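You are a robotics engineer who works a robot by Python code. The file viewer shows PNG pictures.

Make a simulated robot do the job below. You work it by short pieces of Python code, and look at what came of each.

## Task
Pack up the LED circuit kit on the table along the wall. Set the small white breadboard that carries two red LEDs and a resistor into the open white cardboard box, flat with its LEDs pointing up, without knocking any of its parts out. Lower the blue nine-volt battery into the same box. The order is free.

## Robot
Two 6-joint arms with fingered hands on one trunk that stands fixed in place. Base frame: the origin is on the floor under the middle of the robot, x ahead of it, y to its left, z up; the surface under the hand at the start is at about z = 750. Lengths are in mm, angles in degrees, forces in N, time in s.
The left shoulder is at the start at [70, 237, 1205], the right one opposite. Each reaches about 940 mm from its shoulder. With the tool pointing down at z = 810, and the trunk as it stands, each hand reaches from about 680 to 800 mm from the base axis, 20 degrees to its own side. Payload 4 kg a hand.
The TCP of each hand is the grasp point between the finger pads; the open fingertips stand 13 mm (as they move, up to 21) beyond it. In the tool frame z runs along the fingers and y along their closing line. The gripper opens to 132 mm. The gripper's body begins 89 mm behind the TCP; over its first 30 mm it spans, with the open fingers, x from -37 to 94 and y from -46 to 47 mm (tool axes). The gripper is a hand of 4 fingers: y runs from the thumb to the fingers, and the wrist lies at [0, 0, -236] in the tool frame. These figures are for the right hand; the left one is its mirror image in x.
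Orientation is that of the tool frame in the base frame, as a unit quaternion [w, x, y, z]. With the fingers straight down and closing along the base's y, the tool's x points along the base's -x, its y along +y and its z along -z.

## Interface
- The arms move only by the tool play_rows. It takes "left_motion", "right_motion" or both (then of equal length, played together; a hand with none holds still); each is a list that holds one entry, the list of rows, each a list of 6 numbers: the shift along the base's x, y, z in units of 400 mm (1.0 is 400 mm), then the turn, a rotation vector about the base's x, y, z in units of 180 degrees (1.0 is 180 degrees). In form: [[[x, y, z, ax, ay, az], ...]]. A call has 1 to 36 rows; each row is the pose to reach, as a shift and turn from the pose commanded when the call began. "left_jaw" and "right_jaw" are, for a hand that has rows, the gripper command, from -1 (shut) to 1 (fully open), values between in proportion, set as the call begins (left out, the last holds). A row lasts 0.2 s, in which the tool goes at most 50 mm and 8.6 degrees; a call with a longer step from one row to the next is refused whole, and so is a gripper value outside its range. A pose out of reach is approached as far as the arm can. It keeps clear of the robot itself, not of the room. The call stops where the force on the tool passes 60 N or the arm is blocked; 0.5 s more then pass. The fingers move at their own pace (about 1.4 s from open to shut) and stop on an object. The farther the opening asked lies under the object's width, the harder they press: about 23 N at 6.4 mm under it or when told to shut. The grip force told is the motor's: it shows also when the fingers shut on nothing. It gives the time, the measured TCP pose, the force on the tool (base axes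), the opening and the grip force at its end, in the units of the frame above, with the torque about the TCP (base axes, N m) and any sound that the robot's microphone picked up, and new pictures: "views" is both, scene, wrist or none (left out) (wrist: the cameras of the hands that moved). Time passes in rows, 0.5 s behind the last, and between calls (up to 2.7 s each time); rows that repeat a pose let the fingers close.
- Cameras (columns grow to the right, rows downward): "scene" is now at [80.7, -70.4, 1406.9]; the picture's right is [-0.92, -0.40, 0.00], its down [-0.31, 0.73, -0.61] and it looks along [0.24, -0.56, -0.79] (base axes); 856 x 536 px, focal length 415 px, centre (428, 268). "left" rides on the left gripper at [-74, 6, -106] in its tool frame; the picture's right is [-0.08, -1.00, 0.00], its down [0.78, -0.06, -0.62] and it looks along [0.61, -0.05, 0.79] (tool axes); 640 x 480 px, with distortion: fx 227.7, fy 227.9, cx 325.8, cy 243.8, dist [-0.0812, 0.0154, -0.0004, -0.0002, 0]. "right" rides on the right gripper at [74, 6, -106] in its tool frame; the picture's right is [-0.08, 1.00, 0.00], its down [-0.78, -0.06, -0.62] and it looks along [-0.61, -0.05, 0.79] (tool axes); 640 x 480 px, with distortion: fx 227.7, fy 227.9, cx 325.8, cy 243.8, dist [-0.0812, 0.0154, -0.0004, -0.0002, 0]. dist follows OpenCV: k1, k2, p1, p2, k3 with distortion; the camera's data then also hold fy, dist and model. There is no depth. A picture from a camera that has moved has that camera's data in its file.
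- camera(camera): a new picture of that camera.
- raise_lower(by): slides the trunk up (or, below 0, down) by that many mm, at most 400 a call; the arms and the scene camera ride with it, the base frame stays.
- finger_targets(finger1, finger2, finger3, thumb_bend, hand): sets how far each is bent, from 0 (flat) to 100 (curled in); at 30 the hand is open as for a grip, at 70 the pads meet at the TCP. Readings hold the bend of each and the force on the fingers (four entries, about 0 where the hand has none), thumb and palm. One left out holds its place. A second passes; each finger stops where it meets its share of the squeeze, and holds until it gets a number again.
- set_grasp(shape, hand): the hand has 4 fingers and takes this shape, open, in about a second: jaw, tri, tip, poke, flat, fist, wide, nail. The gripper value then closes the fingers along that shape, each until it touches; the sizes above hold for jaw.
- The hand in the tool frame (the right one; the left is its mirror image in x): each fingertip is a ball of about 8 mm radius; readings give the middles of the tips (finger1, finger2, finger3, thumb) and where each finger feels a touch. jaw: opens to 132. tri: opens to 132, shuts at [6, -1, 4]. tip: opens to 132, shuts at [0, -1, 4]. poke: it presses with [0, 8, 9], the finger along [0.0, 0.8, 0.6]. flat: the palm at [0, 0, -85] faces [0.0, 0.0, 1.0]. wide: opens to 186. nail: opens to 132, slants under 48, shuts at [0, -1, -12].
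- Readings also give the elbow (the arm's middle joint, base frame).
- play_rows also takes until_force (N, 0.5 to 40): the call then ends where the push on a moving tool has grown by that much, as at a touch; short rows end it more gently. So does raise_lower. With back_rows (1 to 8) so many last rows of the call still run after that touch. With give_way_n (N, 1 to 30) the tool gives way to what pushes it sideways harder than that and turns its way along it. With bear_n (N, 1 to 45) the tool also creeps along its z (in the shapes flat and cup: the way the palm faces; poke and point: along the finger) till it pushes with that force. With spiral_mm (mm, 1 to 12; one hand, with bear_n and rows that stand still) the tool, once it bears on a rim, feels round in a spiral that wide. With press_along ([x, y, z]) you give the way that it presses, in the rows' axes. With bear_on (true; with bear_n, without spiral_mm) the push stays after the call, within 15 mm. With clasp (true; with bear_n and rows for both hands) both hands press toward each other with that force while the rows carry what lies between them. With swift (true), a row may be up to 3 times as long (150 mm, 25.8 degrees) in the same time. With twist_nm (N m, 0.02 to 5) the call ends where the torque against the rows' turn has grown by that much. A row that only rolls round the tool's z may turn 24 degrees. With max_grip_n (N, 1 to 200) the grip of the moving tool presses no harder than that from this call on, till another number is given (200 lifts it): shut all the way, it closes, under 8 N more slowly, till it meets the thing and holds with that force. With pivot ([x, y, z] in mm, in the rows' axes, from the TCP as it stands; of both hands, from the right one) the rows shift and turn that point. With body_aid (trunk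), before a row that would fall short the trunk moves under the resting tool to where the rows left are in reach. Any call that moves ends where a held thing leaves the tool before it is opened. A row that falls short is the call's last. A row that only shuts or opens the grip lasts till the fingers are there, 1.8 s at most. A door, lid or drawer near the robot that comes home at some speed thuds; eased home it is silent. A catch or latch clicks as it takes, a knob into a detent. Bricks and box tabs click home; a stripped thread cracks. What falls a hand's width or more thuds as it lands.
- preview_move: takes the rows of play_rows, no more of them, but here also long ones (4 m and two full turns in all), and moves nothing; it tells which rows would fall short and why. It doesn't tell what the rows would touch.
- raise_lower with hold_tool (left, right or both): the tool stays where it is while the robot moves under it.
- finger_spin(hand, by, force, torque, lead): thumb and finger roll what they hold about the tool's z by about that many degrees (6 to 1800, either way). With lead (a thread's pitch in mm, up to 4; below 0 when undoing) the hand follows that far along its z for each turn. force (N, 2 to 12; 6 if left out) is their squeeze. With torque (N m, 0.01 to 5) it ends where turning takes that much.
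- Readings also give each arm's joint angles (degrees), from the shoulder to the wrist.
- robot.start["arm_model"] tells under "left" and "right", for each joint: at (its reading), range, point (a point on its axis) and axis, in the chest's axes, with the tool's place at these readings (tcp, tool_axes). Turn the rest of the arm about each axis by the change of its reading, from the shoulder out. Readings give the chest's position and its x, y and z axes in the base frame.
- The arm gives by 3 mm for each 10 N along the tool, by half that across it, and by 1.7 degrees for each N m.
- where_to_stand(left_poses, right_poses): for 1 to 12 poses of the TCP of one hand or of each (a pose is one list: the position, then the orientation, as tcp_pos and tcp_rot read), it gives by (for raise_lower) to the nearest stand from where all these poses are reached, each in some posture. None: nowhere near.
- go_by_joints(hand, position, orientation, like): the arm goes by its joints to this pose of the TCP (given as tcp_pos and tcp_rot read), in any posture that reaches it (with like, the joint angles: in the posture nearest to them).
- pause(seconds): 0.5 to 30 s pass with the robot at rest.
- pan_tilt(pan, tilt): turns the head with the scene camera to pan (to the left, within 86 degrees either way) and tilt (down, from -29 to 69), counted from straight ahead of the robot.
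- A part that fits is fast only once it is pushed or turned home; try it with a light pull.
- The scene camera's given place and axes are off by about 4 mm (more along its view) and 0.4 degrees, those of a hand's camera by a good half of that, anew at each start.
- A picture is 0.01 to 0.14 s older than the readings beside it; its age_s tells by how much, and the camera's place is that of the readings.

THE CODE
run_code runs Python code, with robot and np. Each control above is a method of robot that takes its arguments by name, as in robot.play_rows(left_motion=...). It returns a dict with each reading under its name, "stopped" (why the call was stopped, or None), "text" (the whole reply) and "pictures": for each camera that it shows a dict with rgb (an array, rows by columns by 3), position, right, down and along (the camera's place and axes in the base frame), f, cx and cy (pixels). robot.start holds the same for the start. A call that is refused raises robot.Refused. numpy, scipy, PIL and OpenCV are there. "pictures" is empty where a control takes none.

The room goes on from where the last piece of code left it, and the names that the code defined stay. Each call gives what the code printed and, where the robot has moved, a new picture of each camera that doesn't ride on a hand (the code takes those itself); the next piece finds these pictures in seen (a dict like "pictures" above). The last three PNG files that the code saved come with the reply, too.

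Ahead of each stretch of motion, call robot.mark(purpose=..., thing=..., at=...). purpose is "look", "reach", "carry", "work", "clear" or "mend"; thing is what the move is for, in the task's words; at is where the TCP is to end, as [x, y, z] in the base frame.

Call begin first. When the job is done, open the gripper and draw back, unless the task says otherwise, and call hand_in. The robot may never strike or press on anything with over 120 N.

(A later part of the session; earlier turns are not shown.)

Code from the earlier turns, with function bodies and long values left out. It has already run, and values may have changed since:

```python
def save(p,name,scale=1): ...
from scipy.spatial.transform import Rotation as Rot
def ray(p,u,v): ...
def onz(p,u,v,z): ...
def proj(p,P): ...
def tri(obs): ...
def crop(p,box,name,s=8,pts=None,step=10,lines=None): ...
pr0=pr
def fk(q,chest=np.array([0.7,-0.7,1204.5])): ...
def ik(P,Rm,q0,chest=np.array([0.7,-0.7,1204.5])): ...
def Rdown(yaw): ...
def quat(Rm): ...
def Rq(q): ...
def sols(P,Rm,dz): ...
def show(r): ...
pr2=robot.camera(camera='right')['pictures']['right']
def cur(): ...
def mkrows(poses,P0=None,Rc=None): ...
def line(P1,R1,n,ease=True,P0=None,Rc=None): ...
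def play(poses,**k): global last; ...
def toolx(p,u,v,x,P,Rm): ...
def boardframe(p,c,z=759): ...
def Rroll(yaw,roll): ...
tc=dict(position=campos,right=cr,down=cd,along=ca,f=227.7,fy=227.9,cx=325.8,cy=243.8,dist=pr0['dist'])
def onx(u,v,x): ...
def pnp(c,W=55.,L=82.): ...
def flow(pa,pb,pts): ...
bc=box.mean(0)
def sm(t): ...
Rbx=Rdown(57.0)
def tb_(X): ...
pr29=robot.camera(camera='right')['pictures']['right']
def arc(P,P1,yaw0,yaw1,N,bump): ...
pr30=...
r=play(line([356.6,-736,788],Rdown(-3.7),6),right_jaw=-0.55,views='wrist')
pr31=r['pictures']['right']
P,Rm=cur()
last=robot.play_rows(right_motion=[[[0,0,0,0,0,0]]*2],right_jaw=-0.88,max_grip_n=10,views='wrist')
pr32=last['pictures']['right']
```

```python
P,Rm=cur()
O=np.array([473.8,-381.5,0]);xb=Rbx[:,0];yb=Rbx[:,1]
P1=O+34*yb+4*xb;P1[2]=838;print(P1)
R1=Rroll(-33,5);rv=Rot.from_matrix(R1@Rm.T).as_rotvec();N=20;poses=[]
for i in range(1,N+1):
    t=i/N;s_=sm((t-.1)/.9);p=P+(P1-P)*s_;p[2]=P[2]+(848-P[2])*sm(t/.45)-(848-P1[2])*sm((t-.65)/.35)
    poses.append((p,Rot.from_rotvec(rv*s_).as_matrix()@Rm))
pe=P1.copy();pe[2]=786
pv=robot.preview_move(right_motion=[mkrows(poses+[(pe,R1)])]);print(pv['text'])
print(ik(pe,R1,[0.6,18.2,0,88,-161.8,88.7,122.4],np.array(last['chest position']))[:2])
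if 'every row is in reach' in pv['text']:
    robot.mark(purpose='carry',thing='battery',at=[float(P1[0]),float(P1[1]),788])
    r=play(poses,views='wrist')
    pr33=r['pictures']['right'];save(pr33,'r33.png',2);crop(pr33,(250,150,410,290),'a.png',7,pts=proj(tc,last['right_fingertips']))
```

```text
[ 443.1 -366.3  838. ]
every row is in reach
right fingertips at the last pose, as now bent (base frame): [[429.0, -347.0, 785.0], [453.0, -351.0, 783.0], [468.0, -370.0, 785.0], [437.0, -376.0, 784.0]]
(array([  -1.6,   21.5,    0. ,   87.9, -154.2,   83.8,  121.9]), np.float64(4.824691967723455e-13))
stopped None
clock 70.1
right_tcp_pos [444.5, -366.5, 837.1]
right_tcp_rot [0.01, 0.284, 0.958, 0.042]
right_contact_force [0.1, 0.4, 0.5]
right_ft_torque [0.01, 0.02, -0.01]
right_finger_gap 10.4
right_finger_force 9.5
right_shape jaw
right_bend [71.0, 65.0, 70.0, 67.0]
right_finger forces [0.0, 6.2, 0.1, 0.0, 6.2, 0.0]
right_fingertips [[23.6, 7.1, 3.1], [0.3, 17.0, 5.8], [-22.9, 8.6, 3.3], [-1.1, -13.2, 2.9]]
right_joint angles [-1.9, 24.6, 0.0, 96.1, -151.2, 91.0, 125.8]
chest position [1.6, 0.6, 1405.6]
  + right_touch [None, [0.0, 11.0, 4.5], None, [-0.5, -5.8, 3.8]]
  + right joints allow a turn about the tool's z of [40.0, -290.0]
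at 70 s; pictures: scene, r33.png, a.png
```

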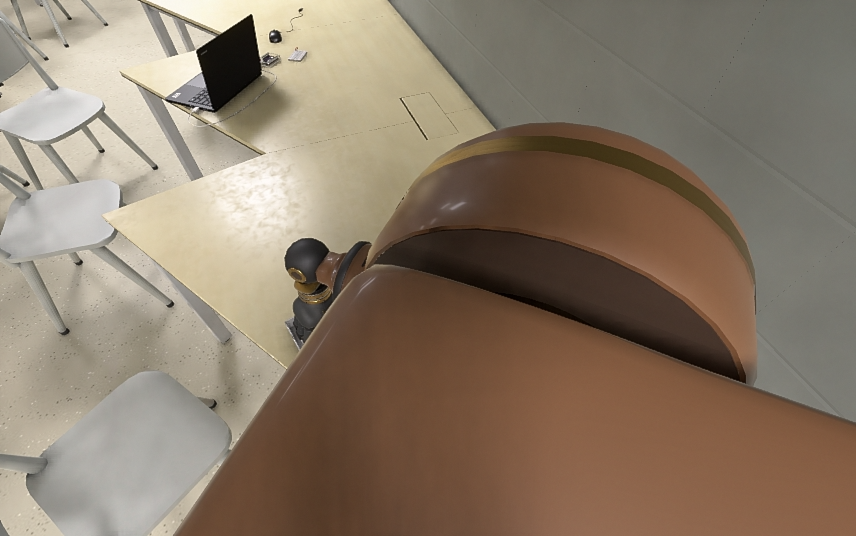

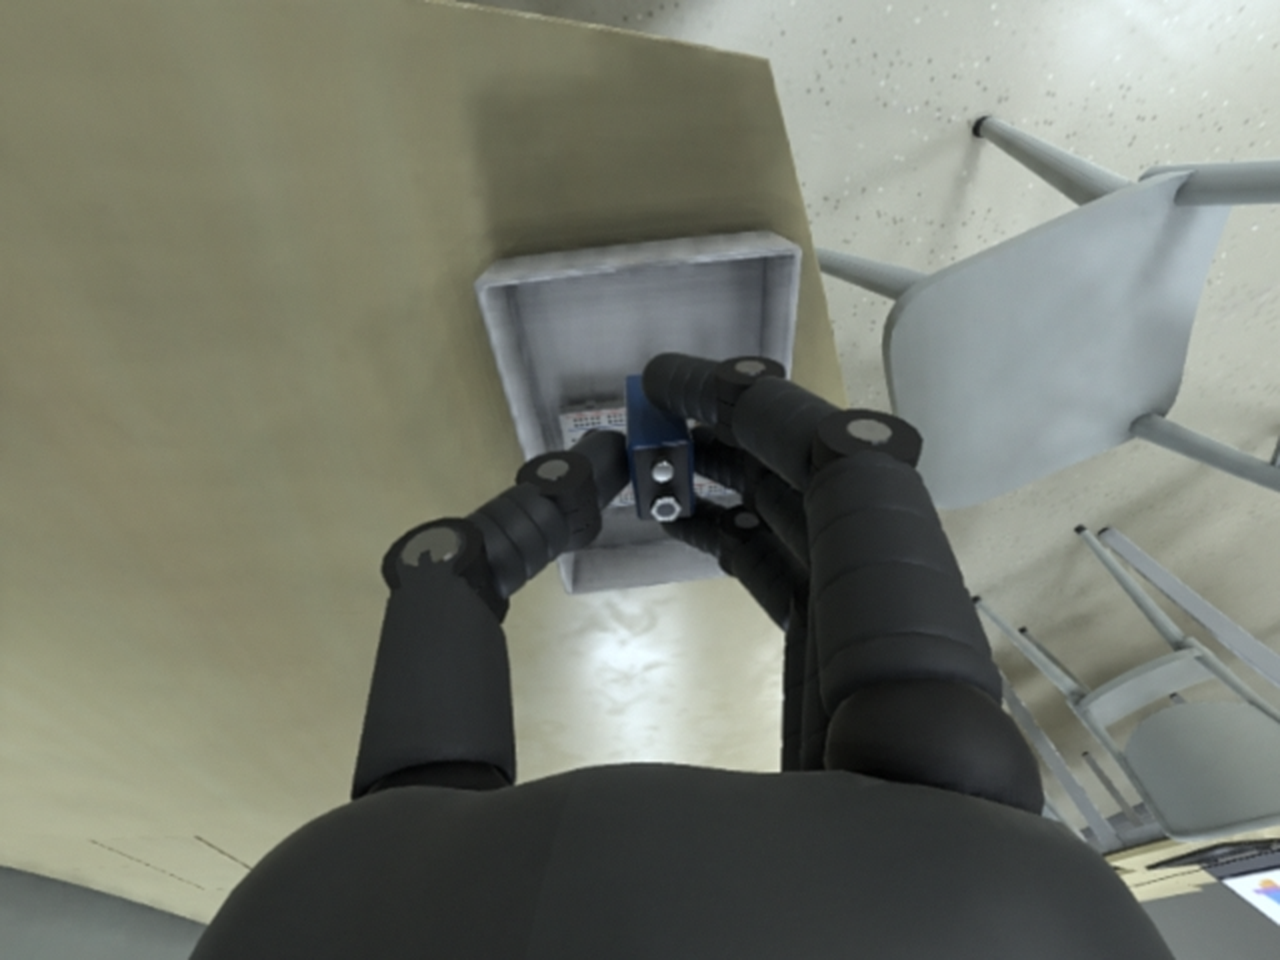

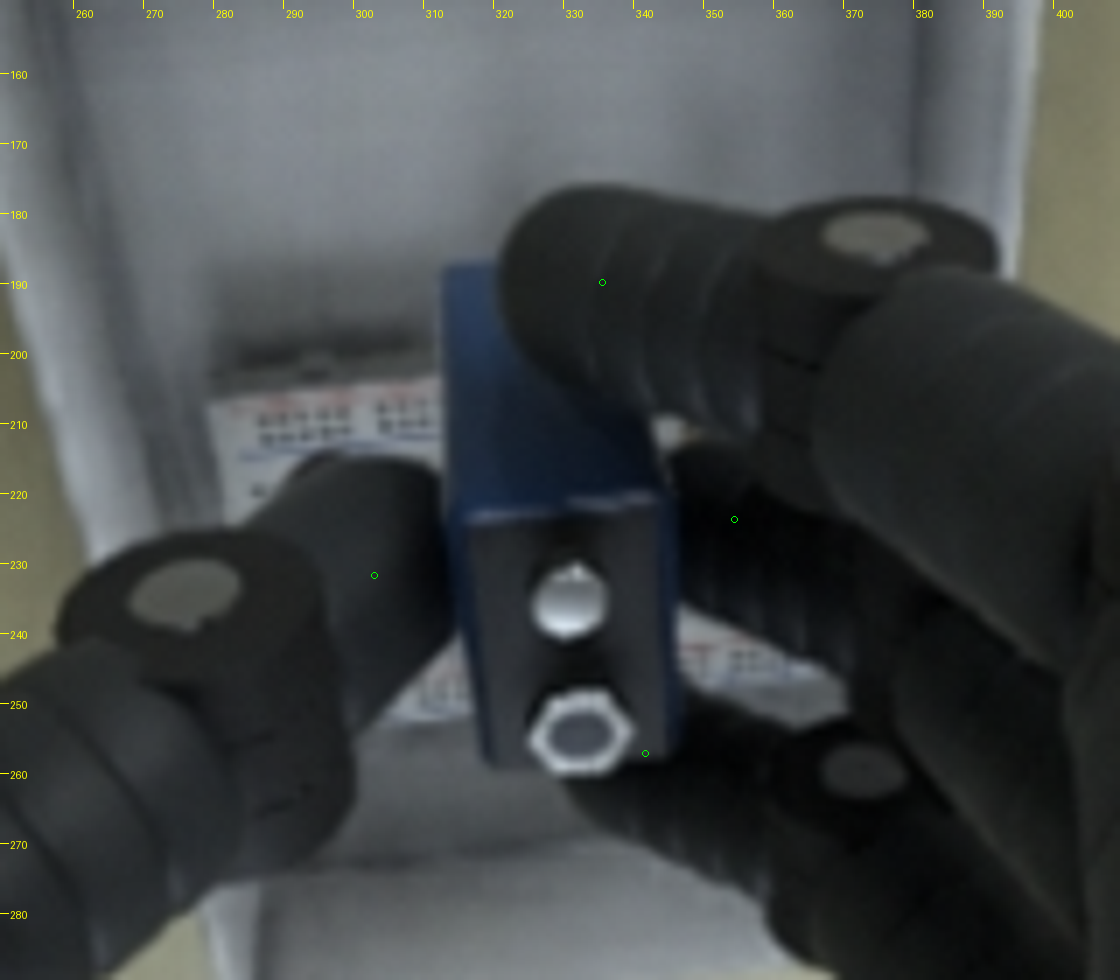

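```python
P,Rm=cur()
def onzt(u,v,z):
    o,d=ray(tc,u,v);return o+d*(z-o[2])/d[2]
top=onzt(314.3,222,-8.6);foot=onzt(312.5,187.5,35);print(top,foot)
ax=Rm@(foot-top);print('lean deg (xb,yb)',np.degrees(np.arctan2(ax@xb,-ax[2])),np.degrees(np.arctan2(ax@yb,-ax[2])))
def bf(X): return np.round([(X-O)@xb,(X-O)@yb,X[2]],1)
print('TCP',bf(P),'foot corner',bf(P+Rm@foot))
print('board edge',bf(onz(pr33,279,206.5,761)),bf(onz(pr33,311,203,761)))
print('rim inner',bf(onz(pr33,242,145,787)),bf(onz(pr33,397,127,787)))
print('tips',[bf(P+Rm@np.array(t)) for t in last['right_fingertips']])
```

```text
[12.4 -4.7 -8.6] [11.7 -7.7 35. ]
lean deg (xb,yb) -0.9307656099623651 -0.548399992517166
TCP [  3.4  32.7 837.1] foot corner [  8.1  44.7 801.6]
board edge [ 39.5  12.2 761. ] [ 11.   12.1 761. ]
rim inner [ 49.6  72.6 787. ] [-51.5  73.9 787. ]
tips [array([ -4. ,  56.4, 834.7]), array([-14.1,  33.1, 832.8]), array([ -5.5,   9.9, 834.4]), array([ 16.3,  31.7, 833.1])]
at 70 s; pictures: none, as the robot has not moved
```

```python
d=2.3*yb
zs=[-4,-9,-14,-19,-24,-29,-34,-38,-42,-45,-47,-48.5,-50,-51.5,-53,-54.5]
rows=[[d[0]/400*min(1,(i+1)/3),d[1]/400*min(1,(i+1)/3),z/400,0,0,0] for i,z in enumerate(zs)]
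last=robot.play_rows(right_motion=[rows],until_force=1.5,views='wrist');show(last)
pr34=last['pictures']['right'];crop(pr34,(190,110,470,330),'a.png',4)
```

```text
stopped stopped in row 15 (right hand): the force on the tool changed by as much as was asked; the commanded pose now lies on the row's line, as far along as the tool got
clock 73.5
right_tcp_pos [443.0, -365.3, 789.8]
right_tcp_rot [0.01, 0.284, 0.958, 0.042]
right_contact_force [0.7, -0.7, 0.0]
right_ft_torque [0.01, -0.01, 0.0]
right_finger_gap 9.6
right_finger_force 6.8
right_shape jaw
right_bend [70.0, 65.0, 69.0, 67.0]
right_finger forces [0.1, 5.2, 0.1, 0.0, 5.2, 0.0]
right_fingertips [[23.1, 8.6, 2.9], [0.0, 16.0, 5.6], [-23.2, 10.2, 4.2], [0.2, -14.0, 3.0]]
right_joint angles [-1.7, 21.5, 0.0, 88.8, -154.2, 84.6, 122.3]
chest position [1.6, 0.6, 1405.6]
  + right_touch [None, [0.2, 10.9, 5.2], None, [0.4, -6.5, 4.1]]
  + right joints allow a turn about the tool's z of [50.0, -290.0]
  + stopped in row 15 (right hand) the force on the tool changed by as much as was asked; the commanded pose now lies on the row's line, as far along as the tool got
at 73 s; pictures: scene, a.png
```

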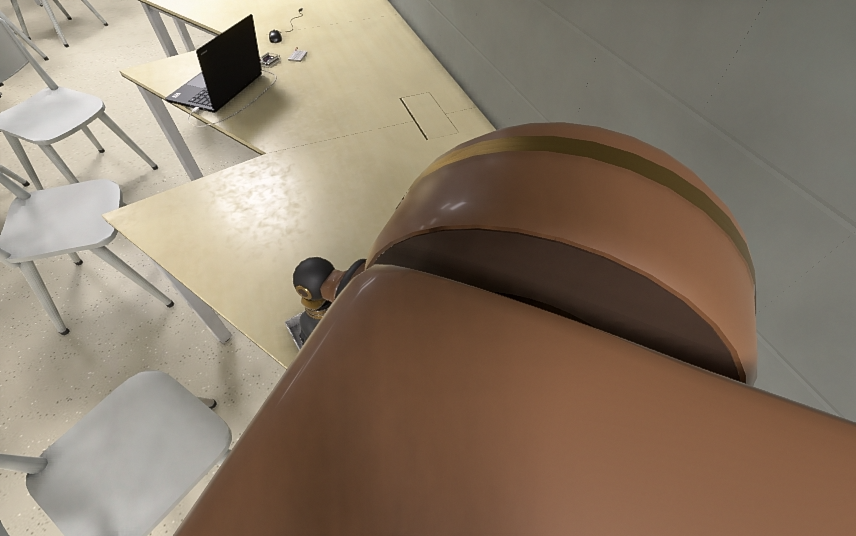

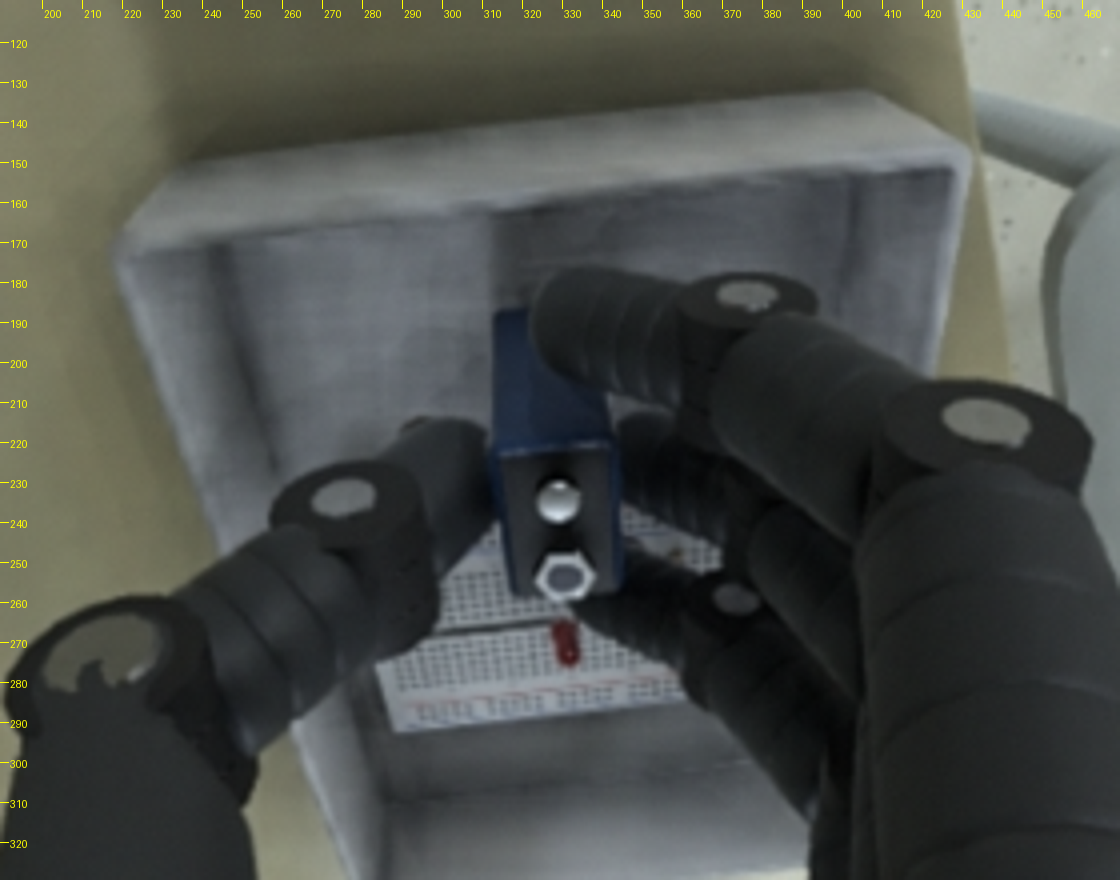

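```python
robot.mark(purpose='clear',thing='battery',at=[430,-390,920])
last=robot.play_rows(right_motion=[[[0,0,0,0,0,0]]],right_jaw=-0.52,views='wrist');show(last)
pr35=robot.camera(camera='right')['pictures']['right'];crop(pr35,(190,110,470,330),'a.png',4)
```

```text
stopped None
clock 74.8
right_tcp_pos [443.0, -365.3, 789.9]
right_tcp_rot [0.011, 0.284, 0.958, 0.043]
right_contact_force [-0.3, -0.1, 0.0]
right_ft_torque [0.0, -0.03, -0.02]
right_finger_gap 31.6
right_finger_force 0.0
right_shape jaw
right_bend [61.0, 60.0, 61.0, 61.0]
right_finger forces [0.1, 0.1, 0.0, 0.0, 0.0, 0.0]
right_fingertips [[23.2, 23.1, 5.0], [0.2, 24.5, 5.4], [-23.0, 24.0, 5.2], [0.3, -25.4, 4.3]]
right_joint angles [-1.7, 21.5, 0.0, 88.8, -154.2, 84.6, 122.2]
chest position [1.6, 0.6, 1405.6]
  + left_mean force [0.14, -0.23, -0.18]
  + right_mean force [0.1, 0.12, 0.01]
  + right joints allow a turn about the tool's z of [50.0, -290.0]
at 75 s; pictures: scene, a.png
```

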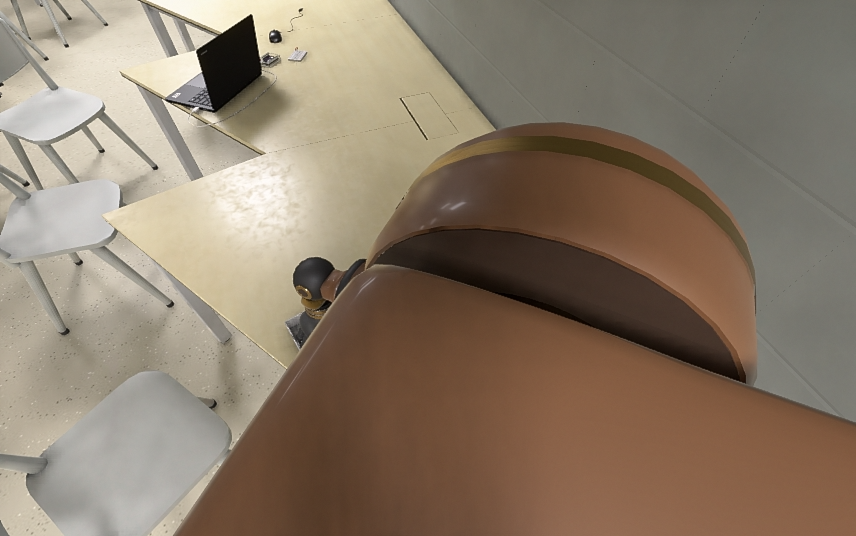

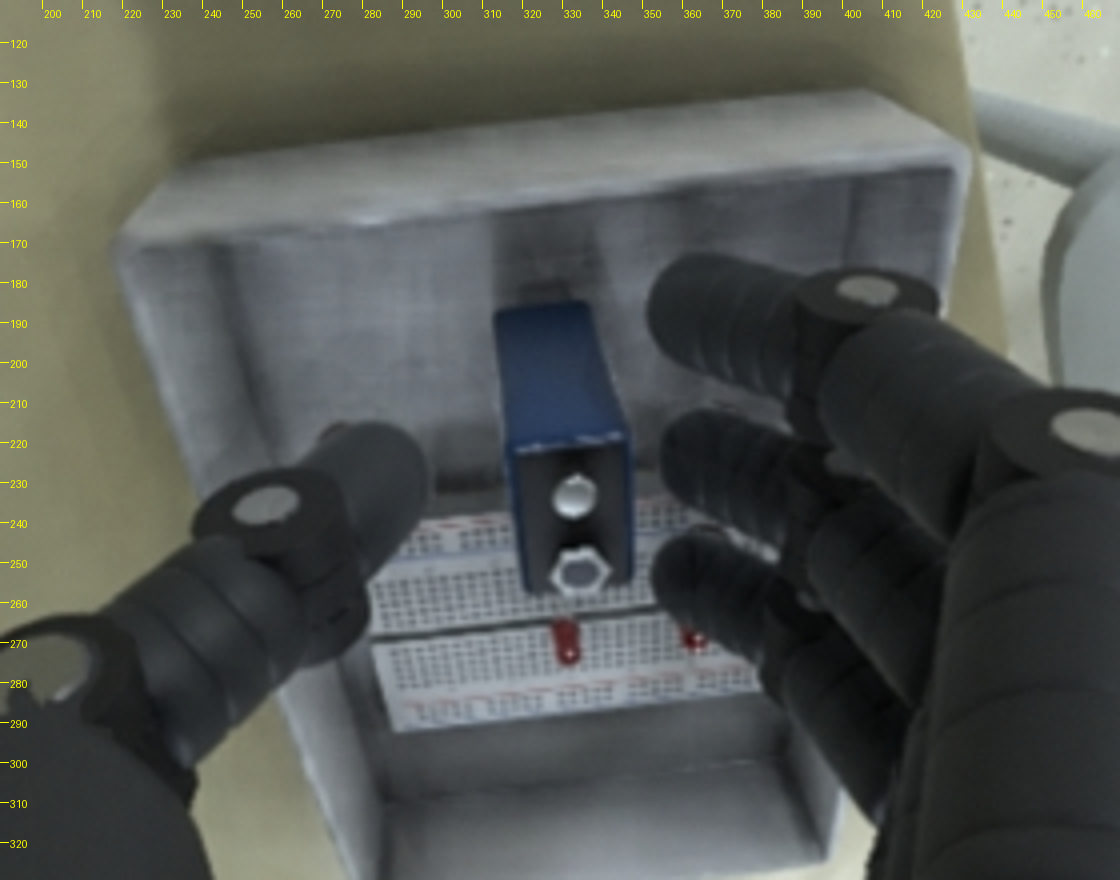

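```python
robot.mark(purpose='clear',thing='battery',at=[450,-385,915])
last=robot.play_rows(right_motion=[[[0,0,z/400,0,0,0] for z in (5,14,27,42)]]);print(last['stopped'],last['right_tcp_pos'])
r=play(line([450,-385,915],Rdown(-33),6),right_jaw=1,views='wrist')
pr36=robot.camera(camera='right')['pictures']['right'];save(pr36,'r36.png',2);crop(pr36,(260,90,430,260),'a.png',7)
```

```text
None [440.5, -364.9, 831.2]
stopped None
clock 77.7
right_tcp_pos [452.1, -385.7, 914.6]
right_tcp_rot [0.001, 0.284, 0.959, 0.001]
right_contact_force [-0.4, -0.4, -0.6]
right_ft_torque [0.01, 0.01, 0.0]
right_finger_gap 131.6
right_finger_force 0.0
right_shape jaw
right_bend [30.0, 30.0, 30.0, 30.0]
right_finger forces [0.0, 0.0, 0.1, 0.0, 0.1, 0.0]
right_fingertips [[22.7, 73.6, 5.2], [-0.3, 73.7, 4.4], [-22.7, 73.6, 6.2], [0.0, -76.3, 4.2]]
right_joint angles [2.2, 28.9, 0.0, 103.9, -150.1, 104.1, 129.9]
chest position [1.5, 0.6, 1405.6]
  + right joints allow a turn about the tool's z of [40.0, -300.0]
at 78 s; pictures: scene, r36.png, a.png
```

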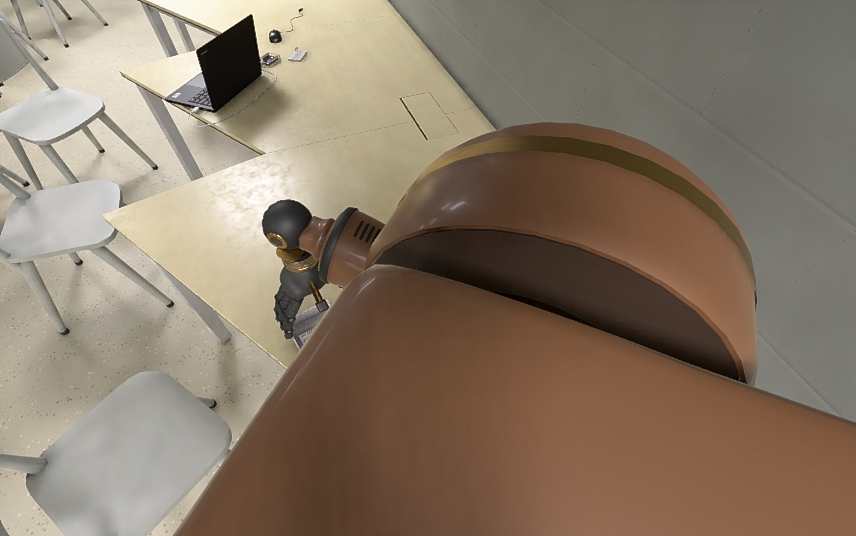

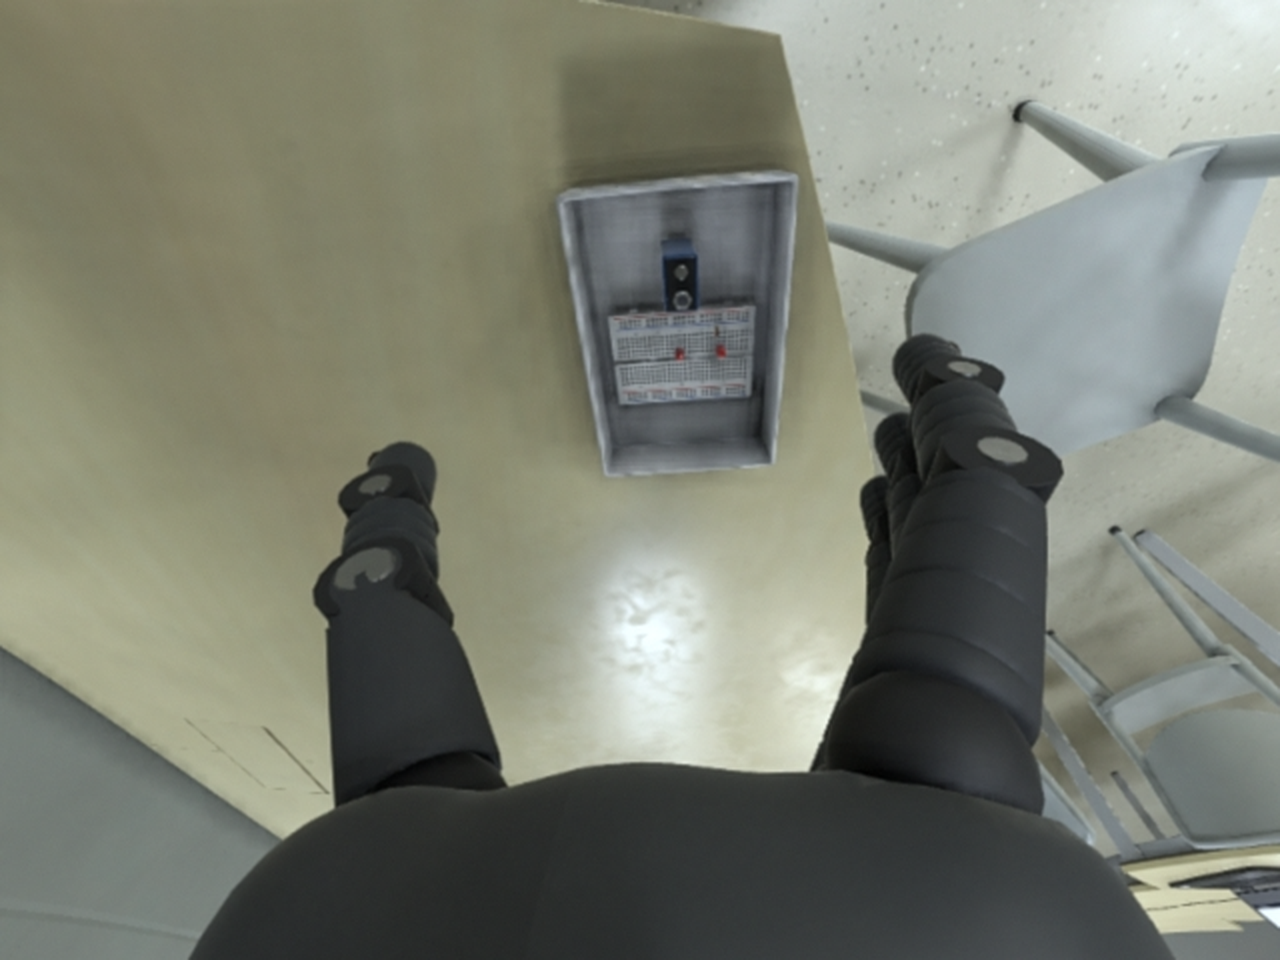

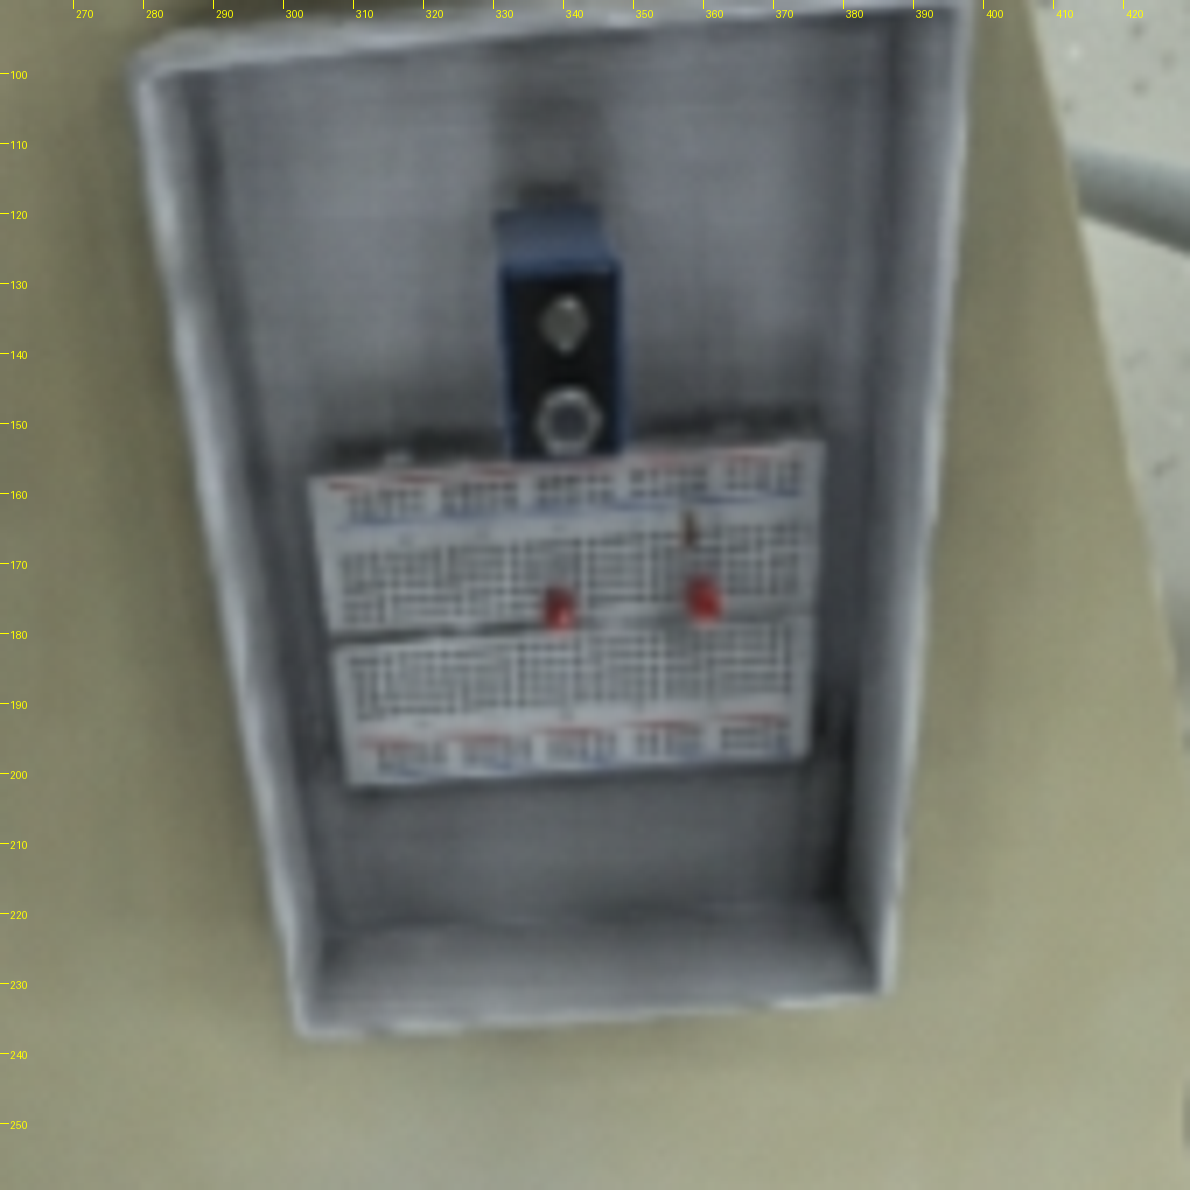

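```python
nb=np.array([onz(pr36,*q,787) for q in [(279.3,98.5),(398,87.5),(386.5,231.5),(302.3,237.3)]]);print('box centre shift',nb.mean(0)-bc)
c36=[(309.3,201.7),(303.3,157.7),(377.5,152.3),(375,197.7)]
c,Rz=boardframe(pr36,c36,761.5)
for nm,a,b in [('led1',(339.3,176.5),(313.7,192.7)),('led2',(360,175),(316.5,219.5)),('res',(358,165.3),(327.7,212.3))]:
    X,e=tri([(pr36,*a),(pr29,*b)]);print(nm,Rz.T@(X-c),e)
print('battery terminals',bf(onz(pr36,340,135.7,799)),bf(onz(pr36,340.7,149.7,799)))
```

```text
box centre shift [1.6 1.  0. ]
centre [ 488.  -389.8  761.5] yaw 56.8 [55.7, 83.4, 56.3, 83.1]
led1 [-2.8  8.6 14.4] [0.2, 0.2]
led2 [20.5  8.5 14.1] [0.0, 0.0]
res [18.8 17.5  7.2] [0.3, 0.3]
battery terminals [  0.2  40.4 799. ] [  0.1  27.7 799. ]
at 78 s; pictures: none, as the robot has not moved
```

Request:
hand_in()

```text
Handed in.
```

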